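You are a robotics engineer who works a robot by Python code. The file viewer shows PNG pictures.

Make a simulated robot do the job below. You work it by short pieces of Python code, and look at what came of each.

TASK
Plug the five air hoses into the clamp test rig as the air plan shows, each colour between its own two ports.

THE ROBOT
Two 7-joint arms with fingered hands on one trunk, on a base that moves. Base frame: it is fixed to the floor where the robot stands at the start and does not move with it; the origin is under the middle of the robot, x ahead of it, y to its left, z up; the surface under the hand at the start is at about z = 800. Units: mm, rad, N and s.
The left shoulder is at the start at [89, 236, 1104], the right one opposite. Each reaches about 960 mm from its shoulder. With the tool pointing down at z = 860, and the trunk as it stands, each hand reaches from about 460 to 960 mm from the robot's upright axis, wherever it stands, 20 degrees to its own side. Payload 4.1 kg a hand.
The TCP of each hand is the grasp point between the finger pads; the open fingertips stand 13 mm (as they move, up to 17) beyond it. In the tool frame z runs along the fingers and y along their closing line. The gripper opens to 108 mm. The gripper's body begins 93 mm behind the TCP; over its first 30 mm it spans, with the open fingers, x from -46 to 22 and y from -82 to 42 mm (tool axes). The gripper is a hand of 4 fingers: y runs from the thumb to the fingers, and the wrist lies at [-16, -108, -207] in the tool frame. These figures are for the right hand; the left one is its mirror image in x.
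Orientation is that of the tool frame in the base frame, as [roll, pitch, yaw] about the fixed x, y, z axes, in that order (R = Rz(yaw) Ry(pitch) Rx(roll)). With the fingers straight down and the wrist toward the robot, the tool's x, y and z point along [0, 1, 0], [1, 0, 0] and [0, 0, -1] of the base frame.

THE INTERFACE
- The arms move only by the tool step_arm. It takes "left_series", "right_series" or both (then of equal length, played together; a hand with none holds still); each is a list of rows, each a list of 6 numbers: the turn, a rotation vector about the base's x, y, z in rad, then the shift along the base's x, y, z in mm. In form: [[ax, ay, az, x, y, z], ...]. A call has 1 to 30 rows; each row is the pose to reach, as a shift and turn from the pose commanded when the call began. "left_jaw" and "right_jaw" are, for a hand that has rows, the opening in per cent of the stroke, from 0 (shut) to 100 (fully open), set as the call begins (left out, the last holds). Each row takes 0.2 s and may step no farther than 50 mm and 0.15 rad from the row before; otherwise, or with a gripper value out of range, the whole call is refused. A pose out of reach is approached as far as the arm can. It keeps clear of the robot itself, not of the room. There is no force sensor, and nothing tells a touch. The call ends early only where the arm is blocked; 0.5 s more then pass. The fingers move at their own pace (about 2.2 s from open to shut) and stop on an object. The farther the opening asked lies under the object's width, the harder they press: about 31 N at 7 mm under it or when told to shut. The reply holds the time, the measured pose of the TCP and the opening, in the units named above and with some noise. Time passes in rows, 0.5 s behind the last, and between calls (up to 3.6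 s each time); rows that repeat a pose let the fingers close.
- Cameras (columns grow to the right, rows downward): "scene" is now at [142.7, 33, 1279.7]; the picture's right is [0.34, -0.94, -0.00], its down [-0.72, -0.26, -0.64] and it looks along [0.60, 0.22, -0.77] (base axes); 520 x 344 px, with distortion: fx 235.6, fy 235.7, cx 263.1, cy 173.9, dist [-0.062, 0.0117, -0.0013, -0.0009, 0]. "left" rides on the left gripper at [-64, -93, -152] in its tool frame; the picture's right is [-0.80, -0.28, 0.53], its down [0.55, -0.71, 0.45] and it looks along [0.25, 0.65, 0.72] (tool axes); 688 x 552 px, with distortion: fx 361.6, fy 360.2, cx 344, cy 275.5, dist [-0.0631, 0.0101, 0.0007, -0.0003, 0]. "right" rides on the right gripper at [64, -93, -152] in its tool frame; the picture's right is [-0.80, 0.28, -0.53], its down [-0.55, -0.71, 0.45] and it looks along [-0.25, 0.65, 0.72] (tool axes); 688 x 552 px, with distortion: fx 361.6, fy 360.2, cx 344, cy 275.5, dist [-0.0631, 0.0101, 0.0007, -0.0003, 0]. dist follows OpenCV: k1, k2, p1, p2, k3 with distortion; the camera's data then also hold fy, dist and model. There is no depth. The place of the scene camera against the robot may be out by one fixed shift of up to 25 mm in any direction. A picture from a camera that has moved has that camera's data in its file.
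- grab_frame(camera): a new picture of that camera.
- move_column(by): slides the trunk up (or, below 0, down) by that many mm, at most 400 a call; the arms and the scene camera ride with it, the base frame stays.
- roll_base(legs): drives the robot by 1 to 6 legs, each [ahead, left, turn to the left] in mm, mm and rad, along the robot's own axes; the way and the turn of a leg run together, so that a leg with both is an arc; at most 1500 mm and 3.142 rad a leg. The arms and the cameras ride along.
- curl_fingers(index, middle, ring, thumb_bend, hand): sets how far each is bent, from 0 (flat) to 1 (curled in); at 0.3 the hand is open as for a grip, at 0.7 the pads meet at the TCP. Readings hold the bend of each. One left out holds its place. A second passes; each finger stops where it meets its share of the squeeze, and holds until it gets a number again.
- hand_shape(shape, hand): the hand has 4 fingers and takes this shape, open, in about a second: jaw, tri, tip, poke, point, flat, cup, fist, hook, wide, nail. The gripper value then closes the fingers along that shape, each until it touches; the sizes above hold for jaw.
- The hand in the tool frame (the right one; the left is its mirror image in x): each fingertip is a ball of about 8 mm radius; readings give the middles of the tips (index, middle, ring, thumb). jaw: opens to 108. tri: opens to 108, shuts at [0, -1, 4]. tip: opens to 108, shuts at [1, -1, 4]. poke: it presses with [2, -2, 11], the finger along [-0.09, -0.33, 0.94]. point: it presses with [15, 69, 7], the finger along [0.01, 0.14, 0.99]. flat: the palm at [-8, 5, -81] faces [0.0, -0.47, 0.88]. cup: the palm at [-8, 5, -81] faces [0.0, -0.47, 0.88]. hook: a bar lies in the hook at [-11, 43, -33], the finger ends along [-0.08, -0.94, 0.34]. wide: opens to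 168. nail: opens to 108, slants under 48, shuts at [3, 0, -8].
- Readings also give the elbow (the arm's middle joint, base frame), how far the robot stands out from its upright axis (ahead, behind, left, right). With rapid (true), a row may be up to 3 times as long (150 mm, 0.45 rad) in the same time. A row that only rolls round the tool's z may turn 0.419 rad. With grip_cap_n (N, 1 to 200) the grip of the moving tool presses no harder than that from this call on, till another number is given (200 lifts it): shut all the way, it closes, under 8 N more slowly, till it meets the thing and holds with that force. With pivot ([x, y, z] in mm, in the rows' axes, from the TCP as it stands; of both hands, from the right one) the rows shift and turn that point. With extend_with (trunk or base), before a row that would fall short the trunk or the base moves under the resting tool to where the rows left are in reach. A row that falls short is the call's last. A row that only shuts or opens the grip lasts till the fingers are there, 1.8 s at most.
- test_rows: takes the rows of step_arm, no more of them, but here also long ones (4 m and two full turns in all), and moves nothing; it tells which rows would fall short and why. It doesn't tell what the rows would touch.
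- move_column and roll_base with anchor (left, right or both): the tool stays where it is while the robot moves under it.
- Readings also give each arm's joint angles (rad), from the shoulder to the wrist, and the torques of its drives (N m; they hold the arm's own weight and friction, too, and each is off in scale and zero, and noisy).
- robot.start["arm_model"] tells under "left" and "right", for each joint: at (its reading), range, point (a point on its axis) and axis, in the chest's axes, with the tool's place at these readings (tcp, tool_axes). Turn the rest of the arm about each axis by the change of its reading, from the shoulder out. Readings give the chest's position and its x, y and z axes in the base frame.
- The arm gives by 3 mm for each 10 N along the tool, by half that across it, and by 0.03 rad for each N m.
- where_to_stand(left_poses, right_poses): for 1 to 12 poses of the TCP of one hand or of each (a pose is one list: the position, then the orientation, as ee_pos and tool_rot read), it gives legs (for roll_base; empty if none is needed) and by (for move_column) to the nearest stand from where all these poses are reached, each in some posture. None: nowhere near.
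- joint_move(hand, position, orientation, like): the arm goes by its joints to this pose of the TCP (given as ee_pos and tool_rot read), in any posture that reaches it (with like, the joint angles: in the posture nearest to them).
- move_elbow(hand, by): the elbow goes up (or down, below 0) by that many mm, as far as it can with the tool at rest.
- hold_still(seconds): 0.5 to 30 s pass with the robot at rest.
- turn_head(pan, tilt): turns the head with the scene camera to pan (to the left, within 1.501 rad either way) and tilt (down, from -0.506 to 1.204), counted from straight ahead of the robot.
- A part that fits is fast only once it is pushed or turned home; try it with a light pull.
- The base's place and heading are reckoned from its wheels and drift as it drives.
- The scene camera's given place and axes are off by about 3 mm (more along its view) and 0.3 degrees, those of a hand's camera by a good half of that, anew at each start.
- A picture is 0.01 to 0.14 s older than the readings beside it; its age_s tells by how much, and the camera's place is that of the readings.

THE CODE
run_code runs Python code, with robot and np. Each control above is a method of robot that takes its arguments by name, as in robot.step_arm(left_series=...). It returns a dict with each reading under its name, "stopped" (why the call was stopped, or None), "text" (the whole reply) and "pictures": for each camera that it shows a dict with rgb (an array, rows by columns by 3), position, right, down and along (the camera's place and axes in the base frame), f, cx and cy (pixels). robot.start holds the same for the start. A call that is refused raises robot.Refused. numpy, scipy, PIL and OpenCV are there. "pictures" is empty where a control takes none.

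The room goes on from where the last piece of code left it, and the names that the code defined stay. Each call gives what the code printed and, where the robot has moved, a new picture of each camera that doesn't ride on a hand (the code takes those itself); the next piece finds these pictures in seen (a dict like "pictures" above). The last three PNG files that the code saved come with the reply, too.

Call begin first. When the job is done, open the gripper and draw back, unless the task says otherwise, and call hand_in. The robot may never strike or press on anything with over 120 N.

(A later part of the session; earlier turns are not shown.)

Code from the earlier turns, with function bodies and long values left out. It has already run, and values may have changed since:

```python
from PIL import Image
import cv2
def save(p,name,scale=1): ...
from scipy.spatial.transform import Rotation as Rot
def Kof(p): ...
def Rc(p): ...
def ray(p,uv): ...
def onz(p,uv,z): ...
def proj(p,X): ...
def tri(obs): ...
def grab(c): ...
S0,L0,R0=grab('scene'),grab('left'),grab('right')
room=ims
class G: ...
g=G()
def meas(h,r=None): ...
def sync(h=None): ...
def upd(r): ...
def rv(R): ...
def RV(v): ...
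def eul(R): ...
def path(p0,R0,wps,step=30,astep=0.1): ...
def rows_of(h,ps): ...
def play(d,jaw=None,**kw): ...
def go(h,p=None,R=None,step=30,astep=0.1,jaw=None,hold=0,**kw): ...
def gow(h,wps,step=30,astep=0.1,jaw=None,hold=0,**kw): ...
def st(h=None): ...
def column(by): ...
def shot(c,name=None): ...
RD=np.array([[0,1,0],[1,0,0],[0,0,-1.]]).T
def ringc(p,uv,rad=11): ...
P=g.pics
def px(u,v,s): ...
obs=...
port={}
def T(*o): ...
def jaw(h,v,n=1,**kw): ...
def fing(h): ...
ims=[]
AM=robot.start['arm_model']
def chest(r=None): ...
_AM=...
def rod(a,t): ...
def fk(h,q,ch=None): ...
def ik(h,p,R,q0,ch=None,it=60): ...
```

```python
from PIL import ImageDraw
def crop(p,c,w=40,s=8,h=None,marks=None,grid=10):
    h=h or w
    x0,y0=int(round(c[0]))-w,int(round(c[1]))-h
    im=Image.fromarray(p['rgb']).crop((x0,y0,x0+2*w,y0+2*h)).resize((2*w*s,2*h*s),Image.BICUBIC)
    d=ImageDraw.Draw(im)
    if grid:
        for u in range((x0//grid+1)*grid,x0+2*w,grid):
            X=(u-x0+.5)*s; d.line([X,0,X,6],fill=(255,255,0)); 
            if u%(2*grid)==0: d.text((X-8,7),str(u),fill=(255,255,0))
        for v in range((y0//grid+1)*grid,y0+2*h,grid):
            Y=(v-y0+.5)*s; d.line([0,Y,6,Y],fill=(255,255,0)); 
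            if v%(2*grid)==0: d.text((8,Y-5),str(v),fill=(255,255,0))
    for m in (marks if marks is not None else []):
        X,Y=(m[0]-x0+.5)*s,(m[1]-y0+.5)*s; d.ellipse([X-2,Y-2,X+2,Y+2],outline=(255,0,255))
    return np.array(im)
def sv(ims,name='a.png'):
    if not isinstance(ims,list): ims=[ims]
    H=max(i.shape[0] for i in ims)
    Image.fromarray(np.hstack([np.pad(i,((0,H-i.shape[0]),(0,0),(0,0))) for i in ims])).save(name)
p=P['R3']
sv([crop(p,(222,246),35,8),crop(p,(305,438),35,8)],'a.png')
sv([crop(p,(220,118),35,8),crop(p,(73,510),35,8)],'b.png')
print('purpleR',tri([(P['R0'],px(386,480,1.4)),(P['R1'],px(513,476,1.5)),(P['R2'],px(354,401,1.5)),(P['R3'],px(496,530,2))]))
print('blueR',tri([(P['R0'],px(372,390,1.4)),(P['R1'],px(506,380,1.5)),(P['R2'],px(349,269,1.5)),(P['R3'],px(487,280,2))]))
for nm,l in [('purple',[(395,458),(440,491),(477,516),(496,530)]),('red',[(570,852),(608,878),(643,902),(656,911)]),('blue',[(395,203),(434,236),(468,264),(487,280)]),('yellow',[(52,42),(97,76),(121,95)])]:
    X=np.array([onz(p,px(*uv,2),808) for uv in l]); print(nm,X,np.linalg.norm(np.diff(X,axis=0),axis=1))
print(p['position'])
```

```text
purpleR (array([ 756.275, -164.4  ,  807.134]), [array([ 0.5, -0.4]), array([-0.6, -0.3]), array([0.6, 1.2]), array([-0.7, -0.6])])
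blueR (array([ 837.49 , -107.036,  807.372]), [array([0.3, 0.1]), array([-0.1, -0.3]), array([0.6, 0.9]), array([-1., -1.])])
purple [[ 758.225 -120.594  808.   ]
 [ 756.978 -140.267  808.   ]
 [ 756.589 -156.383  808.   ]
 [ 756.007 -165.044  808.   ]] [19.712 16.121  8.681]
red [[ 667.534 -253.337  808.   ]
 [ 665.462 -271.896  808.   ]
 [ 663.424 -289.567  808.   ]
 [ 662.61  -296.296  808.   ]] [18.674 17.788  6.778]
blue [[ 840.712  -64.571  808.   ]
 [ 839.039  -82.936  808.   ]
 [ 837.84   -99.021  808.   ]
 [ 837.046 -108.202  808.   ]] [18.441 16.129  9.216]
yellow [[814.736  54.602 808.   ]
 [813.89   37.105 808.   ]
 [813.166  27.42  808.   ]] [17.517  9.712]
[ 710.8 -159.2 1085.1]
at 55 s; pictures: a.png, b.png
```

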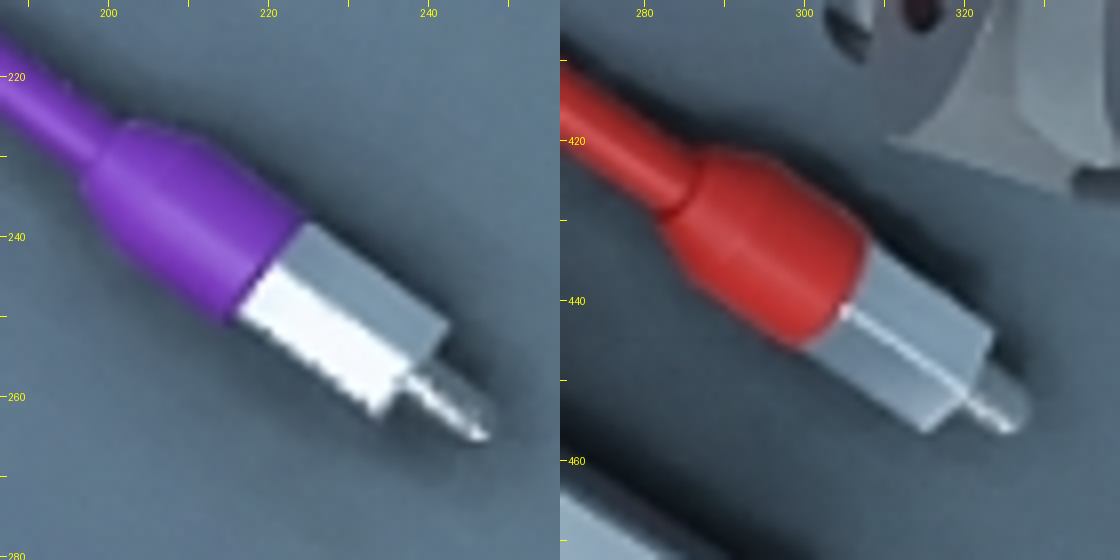

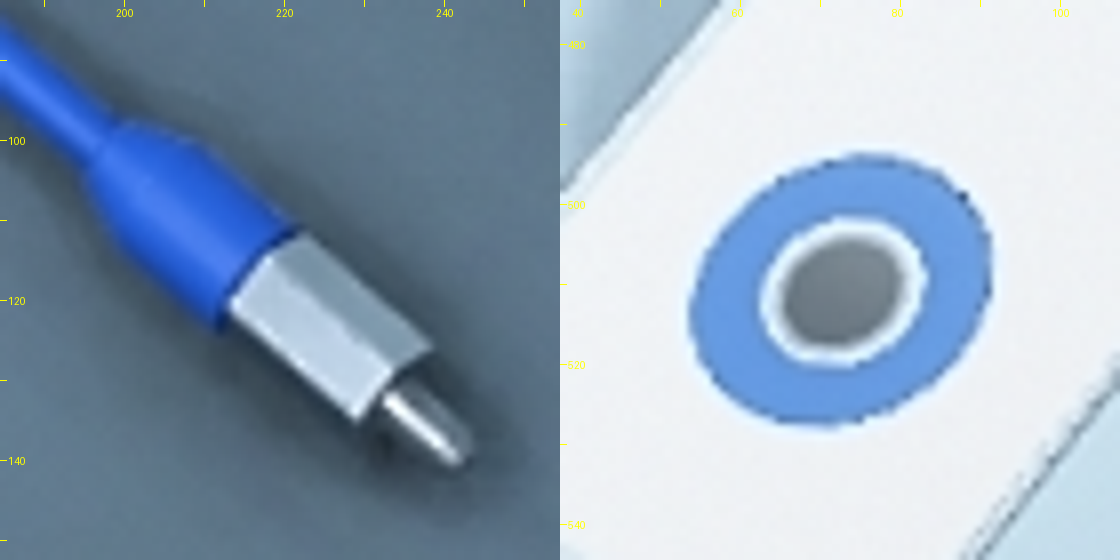

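```python
def test(h,wps):
    p0,R0=g.cmd[h]
    r=robot.test_rows(**{h+'_series':rows_of(h,[(np.array(p,float),R) for p,R in wps])}); print(r['text'])
def RZ(a): return RV([0,0,a])
go('right',[700,-300,1080],RV([0,0.3,0])@RD)
R1_=RZ(1.75)@RV([0,-0.1,0])@RD
test('right',[([520,-400,1050],RZ(0.8)@RD),([330,-420,1000],R1_)])
gow('right',[([520,-400,1050],RZ(0.8)@RD),([330,-420,1000],R1_)])
st('right')
save(shot('right','R4'),'a.png',1.5)
```

```text
right hand would fall short: row 1, 2 (row 1: joint 7 at its end (1 is at the shoulder); short by 117.0 mm and 0.471 rad; another posture of the arm reaches the last pose; with extend_with the robot looks for a place from which the rows are in reach)
right fingertips at the last pose, as now bent (base frame): [[324.0, -396.0, 1001.0], [339.0, -427.0, 1053.0], [357.0, -428.0, 1062.0], [335.0, -444.0, 997.0]]
off right [ 619.7 -344.6 1069.2] 307.2 1.421
clock: 58.3
left_ee_pos: [657.9, 398.0, 1203.4]
left_tool_rot: [-2.694, -0.003, 1.568]
left_grip_width: 30.8
left_shape: tip
left_bend: [0.58, 0.93, 0.95, 0.59]
left_fingertips: [[-0.6, 23.4, 3.7], [9.6, -3.5, -51.3], [26.6, -8.8, -59.4], [2.2, -23.6, 2.3]]
left_joint angles: [1.4, 1.197, -0.833, 1.494, 1.55, -1.833, 0.595]
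left_joint torques: [21.52, 9.13, 9.27, 0.72, -0.99, 0.22, 0.03]
left_elbo
right [ 619.7 -344.6 1069.2] [-2.973 -0.034  1.917] w 33.4 q [ 1.014  1.34  -0.742  1.602 -1.6    1.292 -3.004] elb [281.3, -570.0, 1229.6] err [0. 0. 0.] [0. 0. 0.]
at 58 s; pictures: scene, a.png
```

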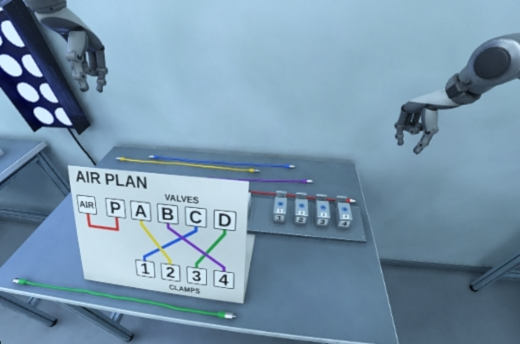

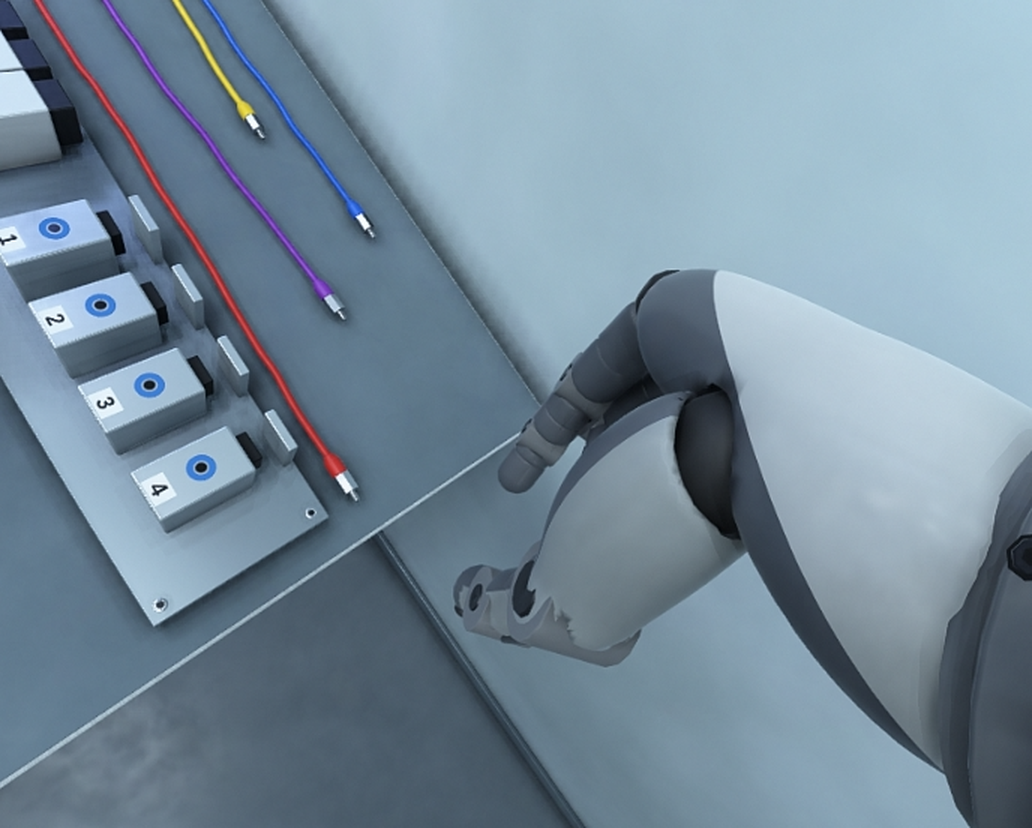

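```python
def Q(h): return np.array(g.last[h+'_joint angles'])
def jmove(h,p,R,like=None):
    a=dict(hand=h,position=[float(x) for x in p],orientation=[float(x) for x in eul(R)])
    if like is not None: a['like']=[float(x) for x in like]
    r=upd(robot.joint_move(**a)); sync(h)
    e=np.linalg.norm(meas(h)[0]-p)
    if e<8: g.cmd[h]=(np.array(p,float),R)
    else: print('jmove off',e,r['text'][:300])
    return r
go('right',[560,-400,1200],RD)
q=Q('right'); q2=q.copy(); q2[4]+=np.pi; q2[5]*=-1; q2[6]+=np.pi; print(q,q2)
jmove('right',[560,-400,1200],RD,q2)
st('right')
test('right',[([480,-400,1080],RZ(0.8)@RD),([330,-420,1000],R1_)])
```

```text
[ 1.059  1.66  -0.604  1.81  -1.592  1.339 -2.639] [ 1.059  1.66  -0.604  1.81   1.55  -1.339  0.503]
right [ 560.2 -400.1 1199.6] [-3.14  -0.004  1.571] w 33.3 q [ 0.852  1.611 -0.374  2.194  1.442 -1.421  0.867] elb [185.9, -602.6, 1282.2] err [ 0.2 -0.1 -0.4] [0.004 0.002 0.   ]
every row is in reach
right fingertips at the last pose, as now bent (base frame): [[326.0, -396.0, 998.0], [340.0, -427.0, 1050.0], [359.0, -428.0, 1059.0], [336.0, -444.0, 995.0]]
at 64 s; pictures: scene
```

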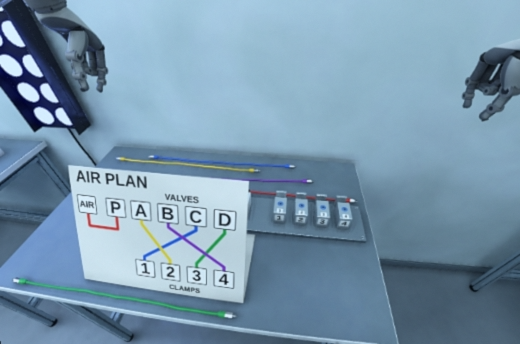

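```python
gow('right',[([480,-400,1080],RZ(0.8)@RD),([330,-400,1000],R1_)])
st('right')
save(shot('right','R5'),'a.png',1.5)
gow('right',[([400,-250,1020],RZ(1.2)@RV([0,-0.3,0])@RD)])
save(shot('right','R6'),'b.png',1.5)
```

```text
right [ 330.5 -401.   998.8] [ 3.044 -0.001 -2.966] w 33.3 q [ 0.396  2.046 -0.656  2.236  2.665 -1.044 -1.688] elb [81.7, -585.9, 1378.6] err [ 0.5 -1.  -1.2] [-0.003  0.001 -0.004]
at 72 s; pictures: scene, a.png, b.png
```

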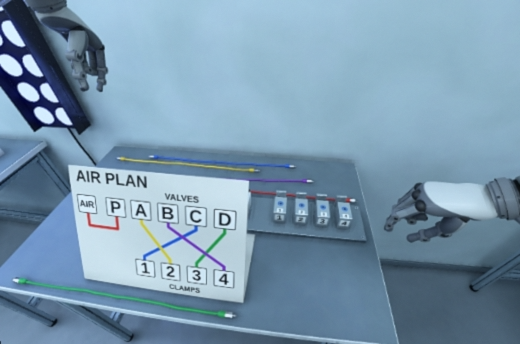

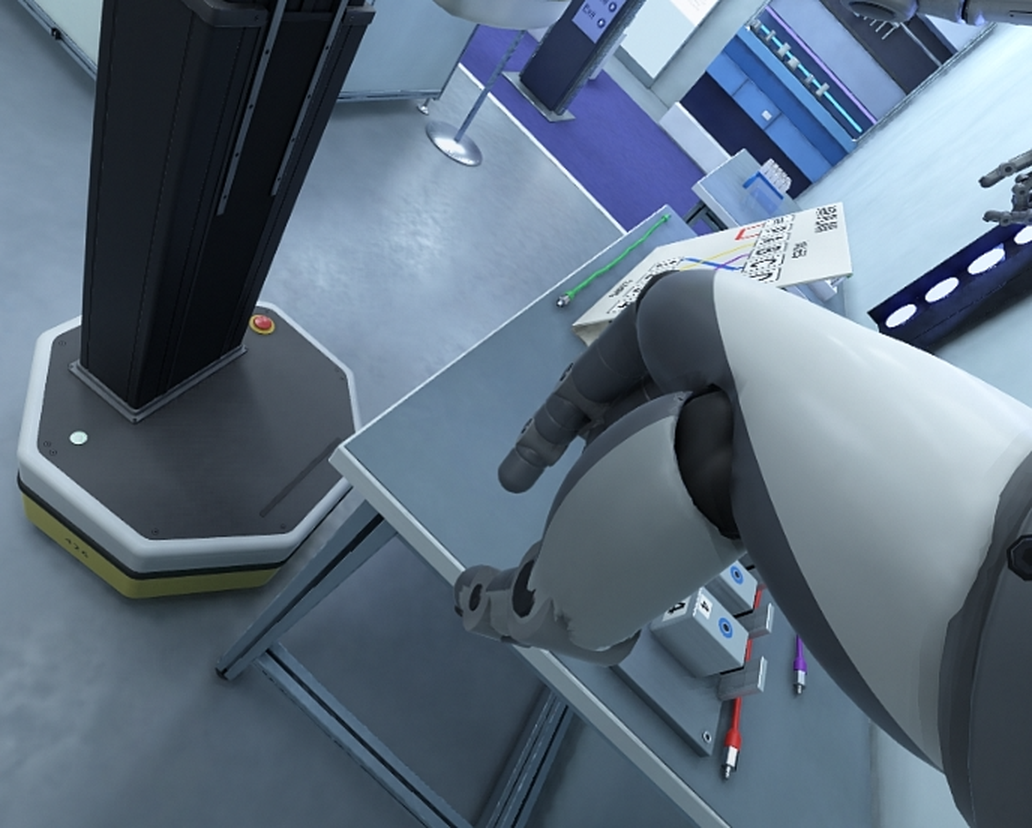

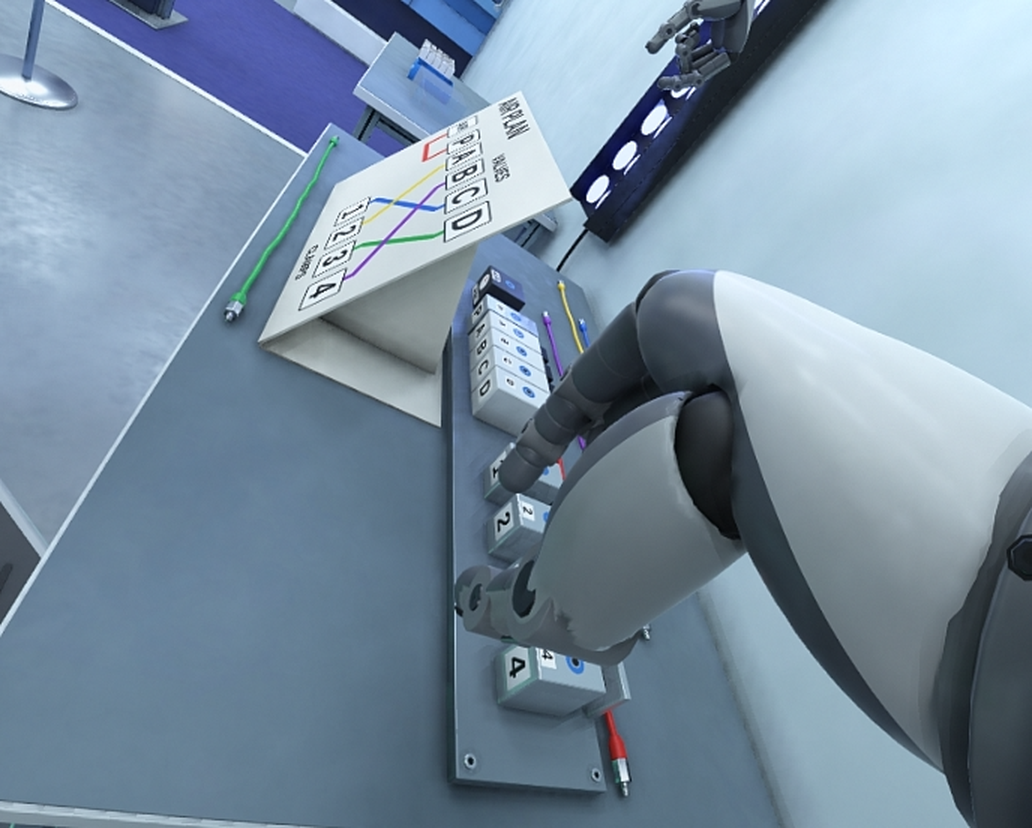

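```python
def T(*o,s=1.5): return tri([(P[n],px(u,v,1.4 if n[1:]=='0' else s)) for n,u,v in o])
print('card TR',T(('R5',852,273),('R6',573,197)))
print('card TL',T(('R5',842,203),('R6',522,92),('L1',618,727),('L0',400,686)))
print('card BR',T(('R5',573,325),('R6',259,342)))
print('greenR tip',T(('R5',560,304),('R6',228,320)))
print('table FL',T(('R5',667,206),('R6',331,123)))
print('green L',T(('R5',668,216),('R6',336,138)))
print('redR tip',T(('R5',726,778),('R6',626,795)))
p=P['R5']
print('table FR',onz(p,px(341,445,1.5),800),'foot',onz(p,px(220,678,1.5),0))
for uv in [(262,655),(510,800),(565,700)]:
    print(uv,[onz(p,px(*uv,1.5),z) for z in (100,150,200)])
for uv in [(140,560),(290,555),(358,450),(355,380),(270,305),(50,330),(18,460)]: print('base',onz(p,px(*uv,1.5),200))
p=room[0]
print('left foot',onz(S0,(342/2,508/2),0),onz(S0,(228/2,440/2),0))
th=np.arctan2(649.4-591.3,326.7+159.3); U=np.array([np.cos(th),-np.sin(th),0]); V=np.array([np.sin(th),np.cos(th),0]); Z=np.array([0,0,1.]); print(th)
gow('right',[([400,-330,1050],RZ(1.5)@RV([0,-0.3,0])@RD)])
gow('right',[([380,-380,1100],RZ(1.9)@RV([0,-0.45,0])@RD)])
save(shot('right','R7'),'a.png',1.5)
```

```text
card TR (array([ 500.13 ,   58.336, 1061.611]), [array([ 0.2, -0.1]), array([-0.2,  0.2])])
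card TL (array([ 546.636,  462.475, 1062.629]), [array([ 0.2, -0.3]), array([0.6, 0.6]), array([-0.9,  0.7]), array([1.6, 1.8])])
card BR (array([344.232,  58.023, 808.721]), [array([-0.4, -0.3]), array([0.6, 0.2])])
greenR tip (array([315.149,  63.638, 814.88 ]), [array([-0.5, -0.4]), array([1. , 0.4])])
table FL (array([377.766, 824.885, 773.246]), [array([-0.4, -0.4]), array([0.7, 0.4])])
green L (array([384.585, 681.682, 799.234]), [array([-0.4, -0.3]), array([0.6, 0.3])])
redR tip (array([ 664.961, -297.887,  800.94 ]), [array([-0.1, -0. ]), array([ 0.1, -0. ])])
table FR [ 252.186 -280.751  800.   ] foot [ 312.859 -271.798    0.   ]
(262, 655) [array([ 340.323, -228.668,  100.   ]), array([ 337.716, -242.553,  150.   ]), array([ 335.11 , -256.439,  200.   ])]
(510, 800) [array([ 881.233, -179.264,  100.   ]), array([ 852.676, -195.52 ,  150.   ]), array([ 824.119, -211.776,  200.   ])]
(565, 700) [array([927.107,  56.666, 100.   ]), array([896.35 ,  29.091, 150.   ]), array([865.592,   1.516, 200.   ])]
base [ 102.265 -255.599  200.   ]
base [ 264.89  -105.709  200.   ]
base [224.583 152.605 200.   ]
base [112.224 291.185 200.   ]
base [-135.017  296.524  200.   ]
base [-295.425  -67.779  200.   ]
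base [-128.508 -253.455  200.   ]
left foot [419.987 682.006  -0.   ] [ 474.373 1140.696    0.   ]
0.11898265323733881
off right [ 393.1 -345.7 1065.5] 50.4 0.299
clock: 74.4
left_ee_pos: [656.3, 397.4, 1202.5]
left_tool_rot: [-2.695, -0.003, 1.568]
left_grip_width: 30.8
left_shape: tip
left_bend: [0.58, 0.93, 0.95, 0.59]
left_fingertips: [[-0.6, 23.4, 3.7], [9.6, -3.5, -51.3], [26.6, -8.8, -59.4], [2.2, -23.6, 2.3]]
left_joint angles: [1.403, 1.194, -0.834, 1.485, 1.55, -1.834, 0.592]
left_joint torques: [21.74, 7.9, 8.83, -0.09, -1.03, 0.3, 0.0]
left_elbo
at 74 s; pictures: scene, a.png
```

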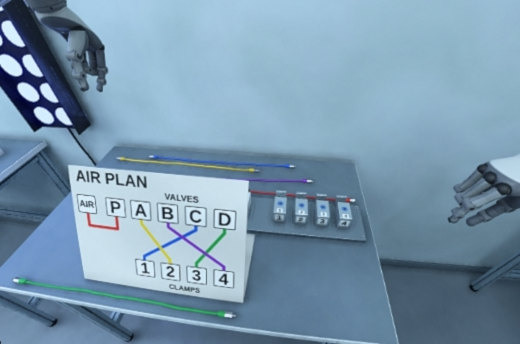

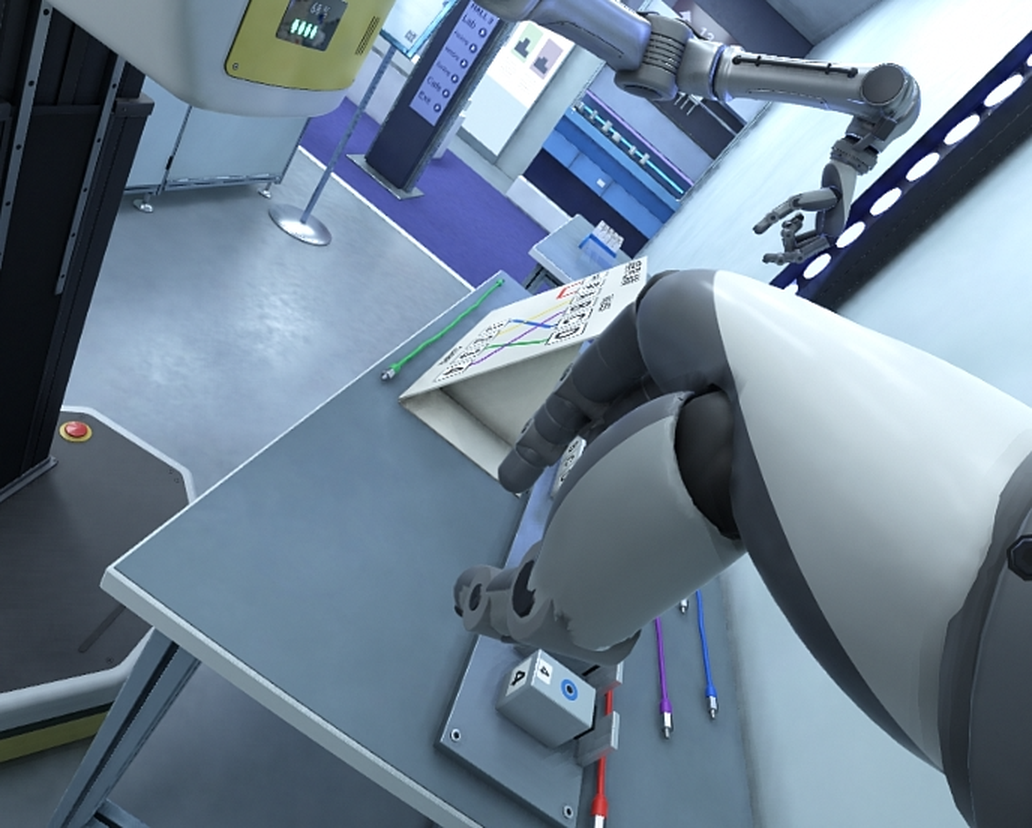

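```python
p=P['R7']
def onplane(p,uv,p0,n):
    o,d=ray(p,uv); return o+d*((np.array(p0)-o)@n)/(d@n)
for uv in [(215,112),(335,105),(395,10)]: print([onplane(p,px(*uv,1.5),[0,y,0],np.array([0,1,0])) for y in (-80,0,80)])
gow('right',[([480,-350,1100],RZ(0.8)@RD),([560,-200,1200],RD)])
go('left',[640,640,1200],RV([0,0.2,0])@RD)
save(shot('left','L2'),'a.png',1.5)
go('left',[640,800,1130],RV([0,0.1,0])@RD)
save(shot('left','L3'),'b.png',1.5)
st()
```

```text
[array([ 110.739,  -80.   , 1019.239]), array([ 66.546,   0.   , 987.352]), array([ 22.353,  80.   , 955.466])]
[array([ 185.01,  -80.  , 1077.19]), array([ 155.395,    0.   , 1056.677]), array([ 125.78 ,   80.   , 1036.165])]
[array([ 191.688,  -80.   , 1150.585]), array([ 163.384,    0.   , 1144.479]), array([ 135.079,   80.   , 1138.372])]
off left [ 637.3  765.8 1147.5] 38.5 0.015
clock: 83.0
left_ee_pos: [637.3, 765.8, 1147.5]
left_tool_rot: [-3.027, 0.001, 1.572]
left_grip_width: 30.8
left_shape: tip
left_bend: [0.58, 0.93, 0.95, 0.59]
left_fingertips: [[-0.6, 23.4, 3.7], [9.6, -3.5, -51.3], [26.6, -8.8, -59.4], [2.2, -23.6, 2.3]]
left_joint angles: [1.436, 1.244, -0.887, 0.342, 1.546, -1.415, -0.592]
left_joint torques: [19.37, 8.97, 2.75, 4.04, -0.61, 0.58, 0.01]
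left_e
left [ 637.3  765.8 1147.5] [-3.027  0.001  1.572] w 30.8 q [ 1.436  1.244 -0.887  0.342  1.546 -1.415 -0.592] elb [337.3, 520.6, 1299.4] err [0. 0. 0.] [0. 0. 0.]
right [ 561.1 -201.6 1201.1] [3.138 0.001 1.569] w 33.3 q [-0.654  2.487  0.986  2.232  1.525 -0.96   1.407] elb [215.3, -465.4, 1473.7] err [ 1.1 -1.6  1.1] [-0.001 -0.004 -0.002]
at 83 s; pictures: scene, a.png, b.png
```

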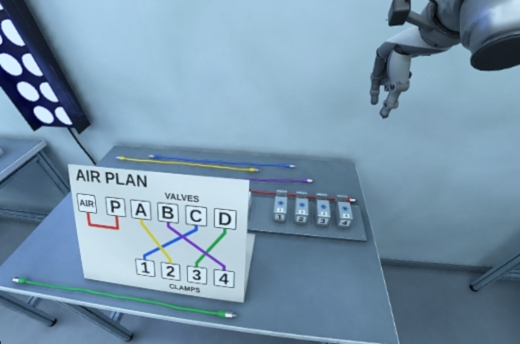

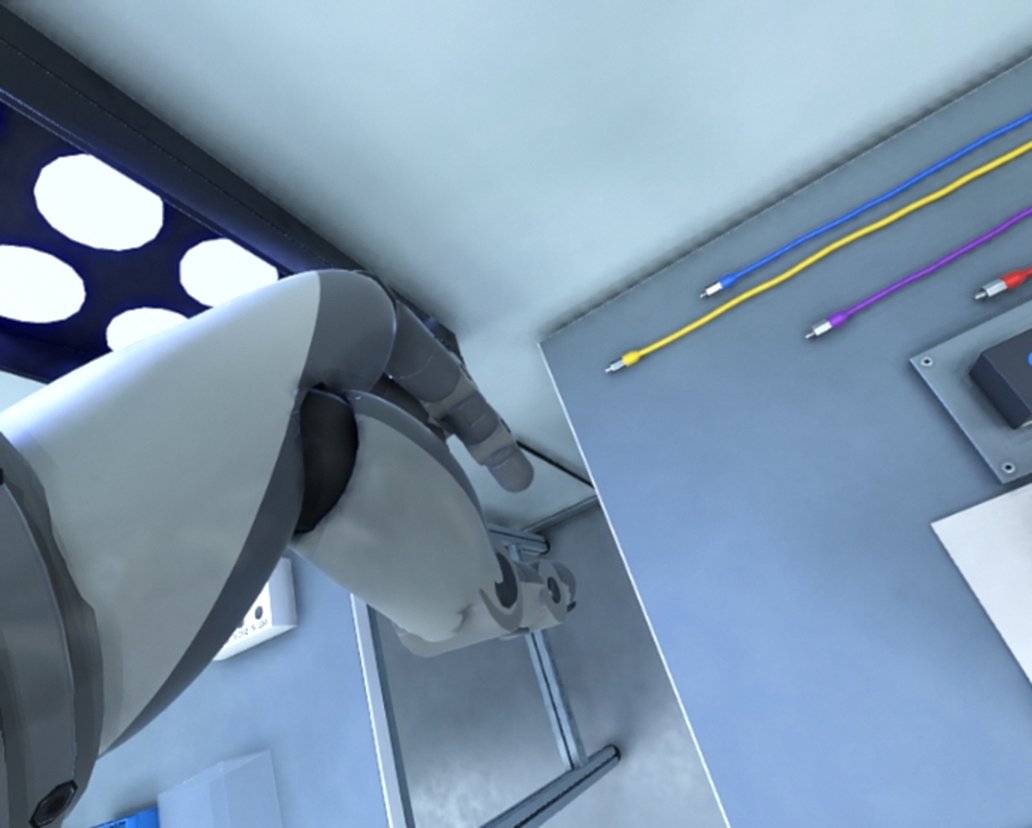

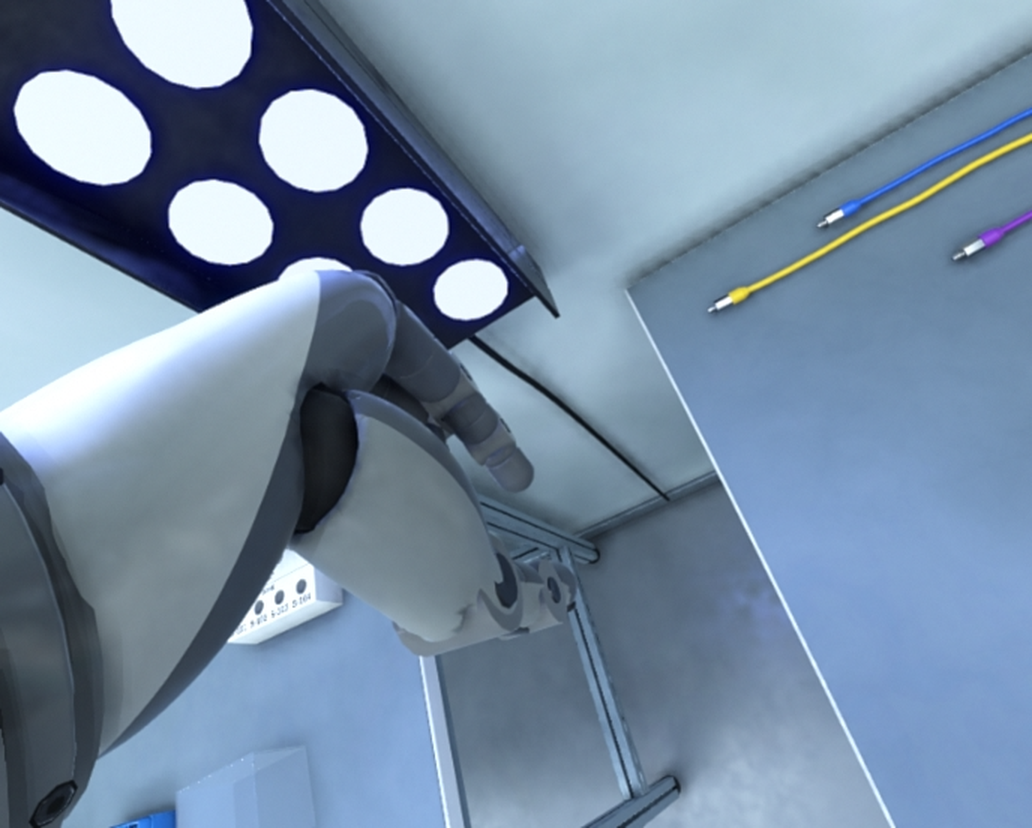

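```python
print('yellowL',T(('L2',605,372),('L3',708,311)),'blueL',T(('L2',700,296),('L3',817,226)),'corner',T(('L2',539,343),('L3',626,290)),'lamp',T(('L2',466,372),('L3',557,317)))
g.O=np.zeros(3); g.U=U.copy(); g.V=V.copy()
def W(u,v,z): return g.O+u*g.U+v*g.V+z*Z
def D(u,v,z): return u*g.U+v*g.V+z*Z
def TT(p): p=np.array(p)-g.O; return np.stack([p@g.U,p@g.V,p[...,2]],-1)
def unit(v): v=np.array(v,float); return v/np.linalg.norm(v)
SG={'right':1,'left':-1}
GC={'right':np.array([0.7,0,3.3]),'left':np.array([-0.7,0,3.3])}
def ab(h,t): return np.array([SG[h]*np.sin(t),0,np.cos(t)]),np.array([SG[h]*np.cos(t),0,-np.sin(t)])
def Rfrom(at,bt,aw,bw):
    aw=unit(aw); bw=unit(bw-aw*(bw@aw)); at=unit(at); bt=unit(bt-at*(bt@at))
    return np.array([aw,bw,np.cross(aw,bw)]).T@np.array([at,bt,np.cross(at,bt)])
def hd(az): return D(np.cos(az),np.sin(az),0)
def pickpose(h,c,aw,t=0.75,roll=0):
    at,bt=ab(h,t); R=RV(unit(aw)*roll)@Rfrom(at,bt,aw,Z); return c-R@GC[h],R
def WR(h): return np.array([-16*SG[h],-108,-207.])
def inspose(h,tipw,waz,at,tipt):
    R=Rfrom(at,WR(h),-Z,hd(waz)); return tipw-R@tipt,R
def carddist(X):
    X=TT(X); a=np.array([335,0,808.]); d=np.array([155,0,256.]); L=np.linalg.norm(d); d=d/L
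    s=np.clip((X-a)@d,0,L); c=a+s[...,None]*d; c[...,1]=np.clip(X[...,1],100,525)
    return np.linalg.norm(X-c,axis=-1)
def body(h,q,ch=None):
    p,R,pts,axs=fk(h,q,ch); sp=[]
    for s in np.linspace(0.3,1,6): sp.append((pts[1]+(pts[3]-pts[1])*s,60))
    for s in np.linspace(0.1,1,9): sp.append((pts[3]+(pts[5]-pts[3])*s,48))
    k=SG[h]
    for c,r_ in [((-16*k,-75,-163),45),((-14*k,-40,-120),45),((-14*k,0,-90),40),((-14*k,25,-50),26),((-5*k,-40,-55),22),((64*k,-93,-160),30)]: sp.append((p+R@np.array(c),r_))
    return np.array([s[0] for s in sp]),np.array([s[1] for s in sp])
def clear(h,q,ch=None):
    X,r_=body(h,q,ch); return (carddist(X)-r_).min(),(905-TT(X)[:,0]-r_).min()
def stand(u,v,z,yaw=0): return W(u,v,z),RZ(yaw)@np.array([g.U,g.V,Z]).T
rs=np.random.RandomState(0)
def sols(h,p,R,ch=None,n=25):
    rng=_AM[h]['rng']; out=[]
    for i in range(n):
        q0=np.array([rs.uniform(-.3,2),rs.uniform(0.3,2.2),rs.uniform(-1.5,1),rs.uniform(.6,2.2),rs.uniform(0.3,2.5),rs.uniform(-1.8,-.3),rs.uniform(-2,2.5)])
        q,ok=ik(h,p,R,q0,ch,40)
        if ok and q[5]<0:
            m=np.minimum(q-rng[:,0],rng[:,1]-q).min(); c=clear(h,q,ch)
            out.append((min(c[0],60)/200+min(m,.4),q,m,c,fk(h,q,ch)[2][3]))
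    out.sort(key=lambda x:-x[0]); return out
def rep(name,h,p,R,ch=None,n=15):
    s=sols(h,p,R,ch,n)
    if not s: print(name,'NONE'); return
    print(name,'q',np.round(s[0][1],2),'margin %.2f'%s[0][2],'card,wall',np.round(s[0][3]),'elb',np.round(TT(s[0][4])))
tips={'redL':(732,298),'redR':(663,-296),'purL':(789,432),'purR':(756,-165),'yelL':(880,625),'yelR':(812,28),'bluL':(903,488),'bluR':(837,-107),'grnL':(385,675),'grnR':(317,63)}
for k,v in tips.items(): print(k,TT(np.r_[v,807]))
pv={'AIR':401.5,'P':312,'A':272.6,'B':233,'C':193.3,'D':154,'1':39,'2':-24.5,'3':-88,'4':-151.5}
t=0.75
for ch in [stand(200,330,1300),stand(170,200,1280)]:
    print('stand',TT(ch[0]))
    for k in ['redL','purL','bluL','yelL']: rep(k,'right',*pickpose('right',np.r_[tips[k],807]-28*g.V,g.V,t),ch)
    for k in ['AIR','P','D']: rep(k,'right',*inspose('right',W(606,pv[k],860),-np.pi/2,ab('right',t)[0],GC['right']+28*ab('right',t)[0]),ch)
    for k in ['yelR','bluR','purR']: rep(k,'left',*pickpose('left',np.r_[tips[k],807]+28*g.V,-g.V,t),ch)
    for k in ['AIR']: rep(k,'left',*inspose('left',W(606,pv[k],860),np.pi/2,ab('left',t)[0],GC['left']+28*ab('left',t)[0]),ch)
```

```text
yellowL (array([896.724, 623.668, 797.096]), [array([-0.3, -0.2]), array([0.3, 0.2])]) blueL (array([911.018, 484.664, 793.518]), [array([-0.3, -0.2]), array([0.4, 0.3])]) corner (array([999.466, 678.405, 780.567]), [array([-0.1, -0.1]), array([0.1, 0.1])]) lamp (array([970.447, 760.363, 853.996]), [array([2. , 1.4]), array([-2.2, -1.7])])
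redL [691.451 382.783 807.   ]
redR [ 693.448 -215.208  807.   ]
purL [732.142 522.602 807.   ]
purR [770.241 -74.095 807.   ]
yelL [799.589 725.039 807.   ]
yelR [802.935 124.188 807.   ]
bluL [838.689 591.738 807.   ]
bluR [843.783  -6.89  807.   ]
grnL [302.154 715.928 807.   ]
grnR [307.281 100.183 807.   ]
stand [ 200.  330. 1300.]
redL q [ 0.51  0.67 -1.42  1.75 -0.44 -0.53  2.4 ] margin 0.60 card,wall [ 40. 163.] elb [ 461. -108. 1031.]
purL q [ 0.49  0.26 -1.25  1.51 -0.22 -0.62  2.01] margin 0.67 card,wall [  1. 122.] elb [465.  34. 973.]
bluL q [ 1.36 -0.   -2.4   0.9  -0.54 -0.42 -2.38] margin 0.17 card,wall [105.  15.] elb [ 634.  194. 1185.]
yelL q [ 0.88 -0.32 -1.42  0.49 -0.3  -0.3   2.48] margin 0.08 card,wall [-38.  54.] elb [ 511.  275. 1060.]
AIR q [ 0.34  0.45 -0.89  2.2   1.04 -1.13 -1.5 ] margin 0.32 card,wall [ -3. 252.] elb [420. -46. 974.]
P q [ 1.1   0.95 -1.93  2.21  0.54 -0.09 -0.7 ] margin 0.30 card,wall [ 63. 252.] elb [ 569. -151. 1225.]
D q [-0.04  0.55 -0.12  2.24  1.5  -1.62 -2.01] margin 0.28 card,wall [ 81. 252.] elb [ 284. -106.  970.]
yelR q [ 0.79  0.27 -1.49  1.26 -0.26 -0.47  2.47] margin 0.54 card,wall [22. 51.] elb [ 556.  606. 1042.]
bluR q [ 0.87 -0.18 -1.35  0.62 -0.18 -0.27  2.31] margin 0.22 card,wall [-34.  10.] elb [ 536.  432. 1053.]
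purR q [ 0.92 -0.26 -1.63  0.65 -0.24 -0.42  2.66] margin 0.14 card,wall [-27.  84.] elb [ 528.  401. 1063.]
AIR q [ 1.37  0.99 -2.    2.24  2.43 -0.02 -2.39] margin 0.27 card,wall [ 72. 252.] elb [ 592.  796. 1310.]
stand [ 170.  200. 1280.]
redL q [ 0.71  0.39 -1.52  1.6  -0.3  -0.69  2.42] margin 0.58 card,wall [ 62. 163.] elb [ 501. -129. 1009.]
purL q [ 0.93  0.04 -1.64  1.15 -0.21 -0.62  2.61] margin 0.39 card,wall [ 30. 122.] elb [ 542.   20. 1042.]
bluL NONE
yelL NONE
AIR q [ 1.05  0.41 -1.57  1.94  0.85 -0.46 -0.81] margin 0.57 card,wall [ 62. 252.] elb [ 589. -105. 1115.]
P q [ 0.29  0.15 -0.69  2.09  0.97 -1.42 -1.61] margin 0.42 card,wall [ 19. 252.] elb [372. -72. 921.]
D q [ 0.11  0.25 -0.29  2.23  1.2  -1.69 -1.83] margin 0.28 card,wall [ 81. 252.] elb [ 311. -123.  912.]
yelR q [ 0.61  0.49 -1.18  1.48  0.1  -0.42  1.86] margin 0.89 card,wall [-22.  51.] elb [ 477.  568. 1005.]
bluR q [ 0.87  0.21 -1.42  1.07 -0.06 -0.34  2.28] margin 0.61 card,wall [-42.  10.] elb [ 545.  446. 1040.]
purR q [ 0.65  0.04 -1.19  1.19 -0.09 -0.56  1.94] margin 0.44 card,wall [-44.  84.] elb [479. 400. 980.]
AIR q [ 0.61  1.32 -1.07  2.17  2.1  -0.71 -2.27] margin 0.35 card,wall [ 67. 252.] elb [ 390.  787. 1211.]
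at 83 s; pictures: none, as the robot has not moved
```

```python
p=P['R5']
for uv in [(135,420),(245,350),(72,368)]: print('col',onz(p,px(*uv,1.5),200),onz(p,px(*uv,1.5),250))
def rep(name,h,p,R,ch=None,n=25):
    s=sols(h,p,R,ch,n)
    if not s: print(name,'NONE'); return
    print(name,'q',np.round(s[0][1],2),'margin %.2f'%s[0][2],'card,wall',np.round(s[0][3]),'elb',np.round(TT(s[0][4])),'card range',np.round([min(x[3][0] for x in s),max(x[3][0] for x in s)]))
for ch in [stand(270,380,1400),stand(270,120,1400)]:
    print('stand',TT(ch[0]))
    for k in ['redL','purL','bluL','yelL']: rep(k,'right',*pickpose('right',np.r_[tips[k],807]-28*g.V,g.V,t),ch)
    for k in ['AIR','P','D']: rep(k,'right',*inspose('right',W(606,pv[k],860),-np.pi/2,ab('right',t)[0],GC['right']+28*ab('right',t)[0]),ch)
    for k in ['yelR','bluR','purR']: rep(k,'left',*pickpose('left',np.r_[tips[k],807]+28*g.V,-g.V,t),ch)
    for k in ['AIR']: rep(k,'left',*inspose('left',W(606,pv[k],860),np.pi/2,ab('left',t)[0],GC['left']+28*ab('left',t)[0]),ch)
```

```text
col [-81.572 -93.156 200.   ] [ -62.066 -115.706  250.   ]
col [-79.712 162.233 200.   ] [-60.304 126.129 250.   ]
col [-216.038  -93.758  200.   ] [-189.396 -116.277  250.   ]
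stand [ 270.  380. 1400.]
redL q [ 0.1   0.59 -1.12  1.54 -0.77 -0.22  2.34] margin 0.67 card,wall [ -5. 163.] elb [ 389.  -48. 1069.] card range [-48.  48.]
purL q [ 0.55  0.39 -1.61  1.33 -0.8  -0.52  2.84] margin 0.16 card,wall [ 23. 122.] elb [ 547.   43. 1090.] card range [-47.  23.]
bluL q [ 0.84  0.14 -1.81  0.86 -0.87 -0.37 -2.94] margin 0.07 card,wall [89. 15.] elb [ 627.  154. 1139.] card range [-52.  89.]
yelL q [ 0.58 -0.29 -1.12  0.44 -1.25 -0.18  2.92] margin 0.08 card,wall [-9. 54.] elb [ 526.  293. 1099.] card range [-22.  -5.]
AIR q [ 0.68  0.78 -1.72  2.11  0.54 -0.3  -0.97] margin 0.41 card,wall [ 60. 252.] elb [ 569.  -82. 1183.] card range [-39.  67.]
P q [ 0.2   0.88 -1.05  2.21  1.22 -0.72 -1.83] margin 0.30 card,wall [ 29. 252.] elb [ 422. -134. 1145.] card range [-37.  29.]
D q [-0.23  0.76 -0.27  2.11  1.55 -1.31 -2.34] margin 0.40 card,wall [ 81. 252.] elb [ 283. -118. 1120.] card range [36. 81.]
yelR q [ 0.54  0.02 -1.35  0.89 -0.73 -0.32  2.6 ] margin 0.40 card,wall [15. 51.] elb [ 539.  580. 1074.] card range [-46.  57.]
bluR NONE
purR NONE
AIR q [ 0.79  0.86 -1.91  2.02 -0.04 -0.06 -0.38] margin 0.49 card,wall [ 72. 252.] elb [ 586.  861. 1226.] card range [ 8. 72.]
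stand [ 270.  120. 1400.]
redL q [ 0.4   0.09 -1.47  1.17 -0.73 -0.57  2.54] margin 0.46 card,wall [ 48. 163.] elb [ 491. -112. 1047.] card range [-35.  76.]
purL NONE
bluL NONE
yelL NONE
AIR q [ 0.7   0.11 -1.61  1.66  0.56 -0.52 -0.86] margin 0.52 card,wall [ 62. 252.] elb [ 590. -105. 1106.] card range [-47.  68.]
P q [ 0.59  0.33 -1.53  1.88  0.61 -0.58 -1.03] margin 0.63 card,wall [ 63. 252.] elb [ 563. -194. 1095.] card range [-19.  63.]
D q [ 0.65  0.74 -1.67  2.11  0.59 -0.35 -1.03] margin 0.41 card,wall [ 81. 252.] elb [ 564. -334. 1170.] card range [73. 81.]
yelR q [ 0.77  0.64 -1.79  1.23 -1.33 -0.4  -2.61] margin 0.39 card,wall [101.  51.] elb [ 607.  529. 1178.] card range [-45. 101.]
bluR q [ 0.94  0.31 -1.98  1.   -1.   -0.44 -2.64] margin 0.36 card,wall [130.  10.] elb [ 655.  404. 1177.] card range [-59. 130.]
purR q [ 1.18  0.04 -2.51  1.18 -0.52 -0.83 -2.52] margin 0.05 card,wall [134.  84.] elb [ 684.  292. 1224.] card range [-57. 134.]
AIR q [-0.01  1.21 -0.67  2.03  1.97 -0.9  -2.58] margin 0.42 card,wall [ 55. 252.] elb [ 358.  710. 1247.] card range [-29.  72.]
at 83 s; pictures: none, as the robot has not moved
```

```python
def swivel(h,p,R,ch=None,n=40):
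    rng=_AM[h]['rng']; out=[]
    for i in range(n):
        q0=np.array([rs.uniform(-.3,2.3),rs.uniform(0,2.2),rs.uniform(-2.3,1),rs.uniform(.6,2.2),rs.uniform(-2.5,2.5),rs.uniform(-1.5,1.5),rs.uniform(-2.5,2.5)])
        q,ok=ik(h,p,R,q0,ch,40)
        if not ok: continue
        c=clear(h,q,ch); e=fk(h,q,ch)[2][3]
        for f in (0,1):
            qq=q.copy()
            if f: qq[4]=(qq[4]+2*np.pi)%(2*np.pi)-np.pi; qq[6]=(qq[6]+2*np.pi)%(2*np.pi)-np.pi; qq[5]*=-1
            m=np.minimum(qq-rng[:,0],rng[:,1]-qq).min()
            if m>0: out.append((min(c[0],80)/150+min(m,.5),qq,m,c,e))
    out.sort(key=lambda x:-x[0]); return out
def rep(name,h,p,R,ch=None,n=30):
    s=swivel(h,p,R,ch,n)
    if not s: print(name,'NONE'); return
    print(name,'q',np.round(s[0][1],2),'margin %.2f'%s[0][2],'card,wall',np.round(s[0][3]),'elb',np.round(TT(s[0][4])))
    return s[0][1]
t=0.92
for ch in [stand(270,380,1330),stand(270,380,1450),stand(270,380,1400,0.35),stand(250,130,1380)]:
    print('stand',TT(ch[0]))
    for k in ['redL','purL','bluL','yelL']: rep(k,'right',*pickpose('right',np.r_[tips[k],807]-28*g.V,g.V,t),ch)
    for k in ['AIR','P','D']: rep(k,'right',*inspose('right',W(606,pv[k],860),-np.pi/2,ab('right',t)[0],GC['right']+28*ab('right',t)[0]),ch)
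for k in ['yelR','bluR','purR']: rep(k,'left',*pickpose('left',np.r_[tips[k],807]+28*g.V,-g.V,t),ch)
```

```text
stand [ 270.  380. 1330.]
redL q [ 0.93  0.72 -2.12  1.88  2.52  0.91 -0.19] margin 0.34 card,wall [ 67. 163.] elb [ 633.  -52. 1161.]
purL q [ 0.97  0.41 -2.    1.69 -0.33 -0.93  2.81] margin 0.19 card,wall [ 91. 122.] elb [ 663.   63. 1127.]
bluL q [ 0.81  0.23 -1.58  1.32 -0.13 -0.68  2.31] margin 0.63 card,wall [40. 15.] elb [ 627.  120. 1070.]
yelL q [ 1.28 -0.18 -1.84  0.97  0.33 -0.67  2.53] margin 0.22 card,wall [132.  54.] elb [ 667.  309. 1191.]
AIR q [ 0.82  0.85 -1.82  2.03 -0.56  0.04  0.06] margin 0.48 card,wall [ 64. 249.] elb [ 596.  -97. 1161.]
P q [ 1.18  0.96 -2.    2.06  0.44  0.21 -0.72] margin 0.45 card,wall [ 72. 199.] elb [ 646.  -99. 1278.]
D q [ 0.1   1.27 -0.97  1.87 -0.79  0.83 -0.03] margin 0.65 card,wall [ 83. 252.] elb [ 379. -217. 1195.]
stand [ 270.  380. 1450.]
redL q [ 0.63  0.63 -1.61  1.68 -0.41 -0.67  2.43] margin 0.57 card,wall [ 38. 163.] elb [ 567.  -37. 1194.]
purL q [ 1.02  0.14 -2.4   1.24  2.68  0.83  0.25] margin 0.17 card,wall [ 99. 122.] elb [ 663.  156. 1232.]
bluL q [ 0.76  0.02 -1.77  0.68  2.52  0.33 -0.19] margin 0.34 card,wall [87. 15.] elb [ 597.  192. 1165.]
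yelL NONE
AIR q [ 0.96  0.65 -2.    1.97  1.98  0.17 -2.37] margin 0.54 card,wall [ 72. 195.] elb [ 650.  -22. 1278.]
P q [ 0.97  0.78 -2.01  1.71  0.42  0.35 -0.82] margin 0.56 card,wall [ 71. 207.] elb [ 638.  -65. 1306.]
D q [ 0.34  1.14 -1.48  1.6  -0.41  0.71 -0.49] margin 0.92 card,wall [ 83. 252.] elb [ 440. -189. 1278.]
stand [ 270.  380. 1400.]
redL q [ 0.35  0.95 -1.39  2.01 -0.47 -0.87  2.47] margin 0.50 card,wall [ 64. 163.] elb [ 629.  -50. 1175.]
purL q [ 0.98  0.52 -2.31  1.65  2.7   1.14  0.19] margin 0.16 card,wall [118.  87.] elb [ 758.  170. 1211.]
bluL q [ 0.44  0.44 -1.25  1.33 -0.4  -0.65  2.34] margin 0.67 card,wall [67. 15.] elb [ 629.  126. 1083.]
yelL q [ 1.14  0.11 -2.31  1.14 -0.05 -0.83 -2.95] margin 0.05 card,wall [166.  54.] elb [ 727.  337. 1218.]
AIR q [ 0.08  0.97 -1.17  1.91 -1.08  0.23  0.28] margin 0.61 card,wall [ 50. 252.] elb [ 555.  -90. 1162.]
P q [ 0.8   1.15 -2.03  1.91 -2.21 -0.45  1.74] margin 0.53 card,wall [ 72. 133.] elb [ 712.  -49. 1294.]
D q [-0.49  1.25 -0.7   1.79 -0.52  0.72 -0.48] margin 0.66 card,wall [ 83. 252.] elb [ 439. -188. 1278.]
stand [ 250.  130. 1380.]
redL q [ 0.62  0.12 -1.67  1.34 -0.36 -0.84  2.42] margin 0.52 card,wall [ 49. 163.] elb [ 544. -103. 1066.]
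purL q [ 0.93 -0.32 -2.04  0.73 -0.04 -0.64  2.78] margin 0.08 card,wall [ 46. 122.] elb [ 563.   71. 1138.]
bluL NONE
yelL NONE
AIR q [ 1.19  0.1  -1.87  1.39 -2.11 -0.06  2.16] margin 0.50 card,wall [ 72. 169.] elb [ 676.  -48. 1225.]
P q [ 1.22  0.3  -1.9   1.84 -0.37 -0.23  0.37] margin 0.67 card,wall [ 72. 152.] elb [ 693. -120. 1252.]
D q [ 0.76  0.8  -1.82  1.92 -0.19  0.07 -0.36] margin 0.59 card,wall [ 83. 252.] elb [ 568. -333. 1184.]
yelR q [ 1.1   0.55 -2.24  1.38  2.39  0.61  0.31] margin 0.33 card,wall [144.  51.] elb [ 663.  487. 1234.]
bluR q [ 0.82  0.33 -1.68  1.17 -0.33 -0.46  2.59] margin 0.41 card,wall [69. 10.] elb [ 609.  426. 1129.]
purR q [ 0.84  0.22 -1.82  1.28 -0.31 -0.69  2.67] margin 0.33 card,wall [66. 84.] elb [ 610.  386. 1124.]
at 83 s; pictures: none, as the robot has not moved
```

```python
CAM={}
for h,n in [('left','L1'),('right','R1')]:
    ps=[p for k,p in P.items() if k[0]==h[0].upper() and 'tool' in p]
    tt=np.array([p['tool'][1].T@(p['position']-p['tool'][0]) for p in ps]); RR=Rot.from_matrix([p['tool'][1].T@Rc(p) for p in ps])
    CAM[h]=(tt.mean(0),RR.mean().as_matrix()); print(h,tt.mean(0),tt.std(0),(RR*RR.mean().inv()).magnitude())
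def lookpose(h,cp,tg,roll,pix=(0.36,-0.1)):
    # target appears at normalised pixel pix (x mirrored for the right camera)
    tc,Rcm=CAM[h]; dt=Rcm@unit([pix[0]*(1 if h=='left' else -1),pix[1],1])
    d=unit(np.array(tg)-cp); R=RV(d*roll)@Rfrom(dt,np.array([0,0,1.]),d,-Z+1e-3*g.U)
    return cp-R@tc,R
def fitq(h,p,R,q0=None):
    q,ok=ik(h,p,R,Q(h) if q0 is None else q0); rng=_AM[h]['rng']
    return q,ok,np.minimum(q-rng[:,0],rng[:,1]-q).min()
go('left',[600,450,1220],RD)
column(130)
jmove('right',[560,-60,1280],RD,[1.2,0.9,-0.8,1.9,1.3,-1.7,1.0])
jaw('right',13,3)
st()
c=np.array([560,-60,1320.])
for roll in np.arange(-3,3.1,0.5):
    p,R=lookpose('left',c+[0,300,30],c,roll); q,ok,m=fitq('left',p,R); print(roll,p,ok,round(m,2),q)
```

```text
left [ -63.028  -92.111 -151.657] [1.759 0.625 0.438] [0.002 0.001 0.003 0.001]
right [  65.227  -93.377 -152.843] [1.064 0.275 1.175] [0.002 0.002 0.001 0.001 0.003 0.002 0.003 0.002]
left [ 598.5  451.2 1347.4] [-3.14  -0.005  1.574] w 30.8 q [ 1.068  1.642 -0.632  1.995  1.487 -1.342  0.7  ] elb [193.0, 592.7, 1434.6] err [0.1 0.3 0.5] [0. 0. 0.]
right [ 559.9  -59.6 1279.7] [-3.137 -0.004  1.57 ] w 15.9 q [ 1.808  0.99  -1.417  2.321  1.239 -1.459  1.772] elb [398.4, -421.3, 1507.4] err [-0.1  0.4 -0.3] [ 0.004  0.005 -0.001]
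-3.0 [ 481.499   68.93  1344.582] True 0.15 [ 0.898  1.302 -0.663  2.228  2.711 -0.646  2.063]
-2.5 [ 485.532   72.817 1305.717] True 0.33 [ 0.801  1.218 -0.625  2.18   2.53  -0.695  1.626]
-2.0 [ 507.798   76.035 1273.533] True 0.44 [ 0.765  1.118 -0.595  2.078  2.39  -0.759  1.173]
-1.5 [ 542.845   77.797 1255.911] True 0.56 [ 0.78   1.022 -0.561  1.952  2.299 -0.82   0.709]
-1.0 [ 582.092   77.672 1257.166] True 0.62 [ 0.825  0.941 -0.513  1.838  2.24  -0.872  0.252]
-0.5 [ 615.93    75.689 1276.989] True 0.67 [ 0.875  0.879 -0.448  1.765  2.196 -0.912 -0.186]
0.0 [ 636.074   72.336 1310.528] True 0.68 [ 0.922  0.856 -0.394  1.753  2.187 -0.921 -0.615]
0.5 [ 637.593   68.431 1349.571] True 0.67 [ 0.944  0.861 -0.342  1.805  2.192 -0.911 -1.03 ]
1.0 [ 620.114   64.932 1384.559] True 0.6 [ 0.924  0.866 -0.269  1.911  2.183 -0.906 -1.427]
1.5 [ 587.917   62.696 1406.926] True 0.53 [ 1.492  1.325 -1.496  1.984  0.413  0.668 -0.157]
2.0 [ 548.885   62.269 1411.195] True 0.53 [ 1.037  1.224 -0.912  1.988 -0.164  0.666 -0.154]
2.5 [ 512.575   63.756 1396.321] True 0.05 [ 0.977  1.29  -0.578  2.195  2.763 -0.64   2.949]
3.0 [ 487.875   66.794 1365.947] True 0.05 [ 0.971  1.333 -0.689  2.225  2.809 -0.631  2.316]
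at 95 s; pictures: scene
```

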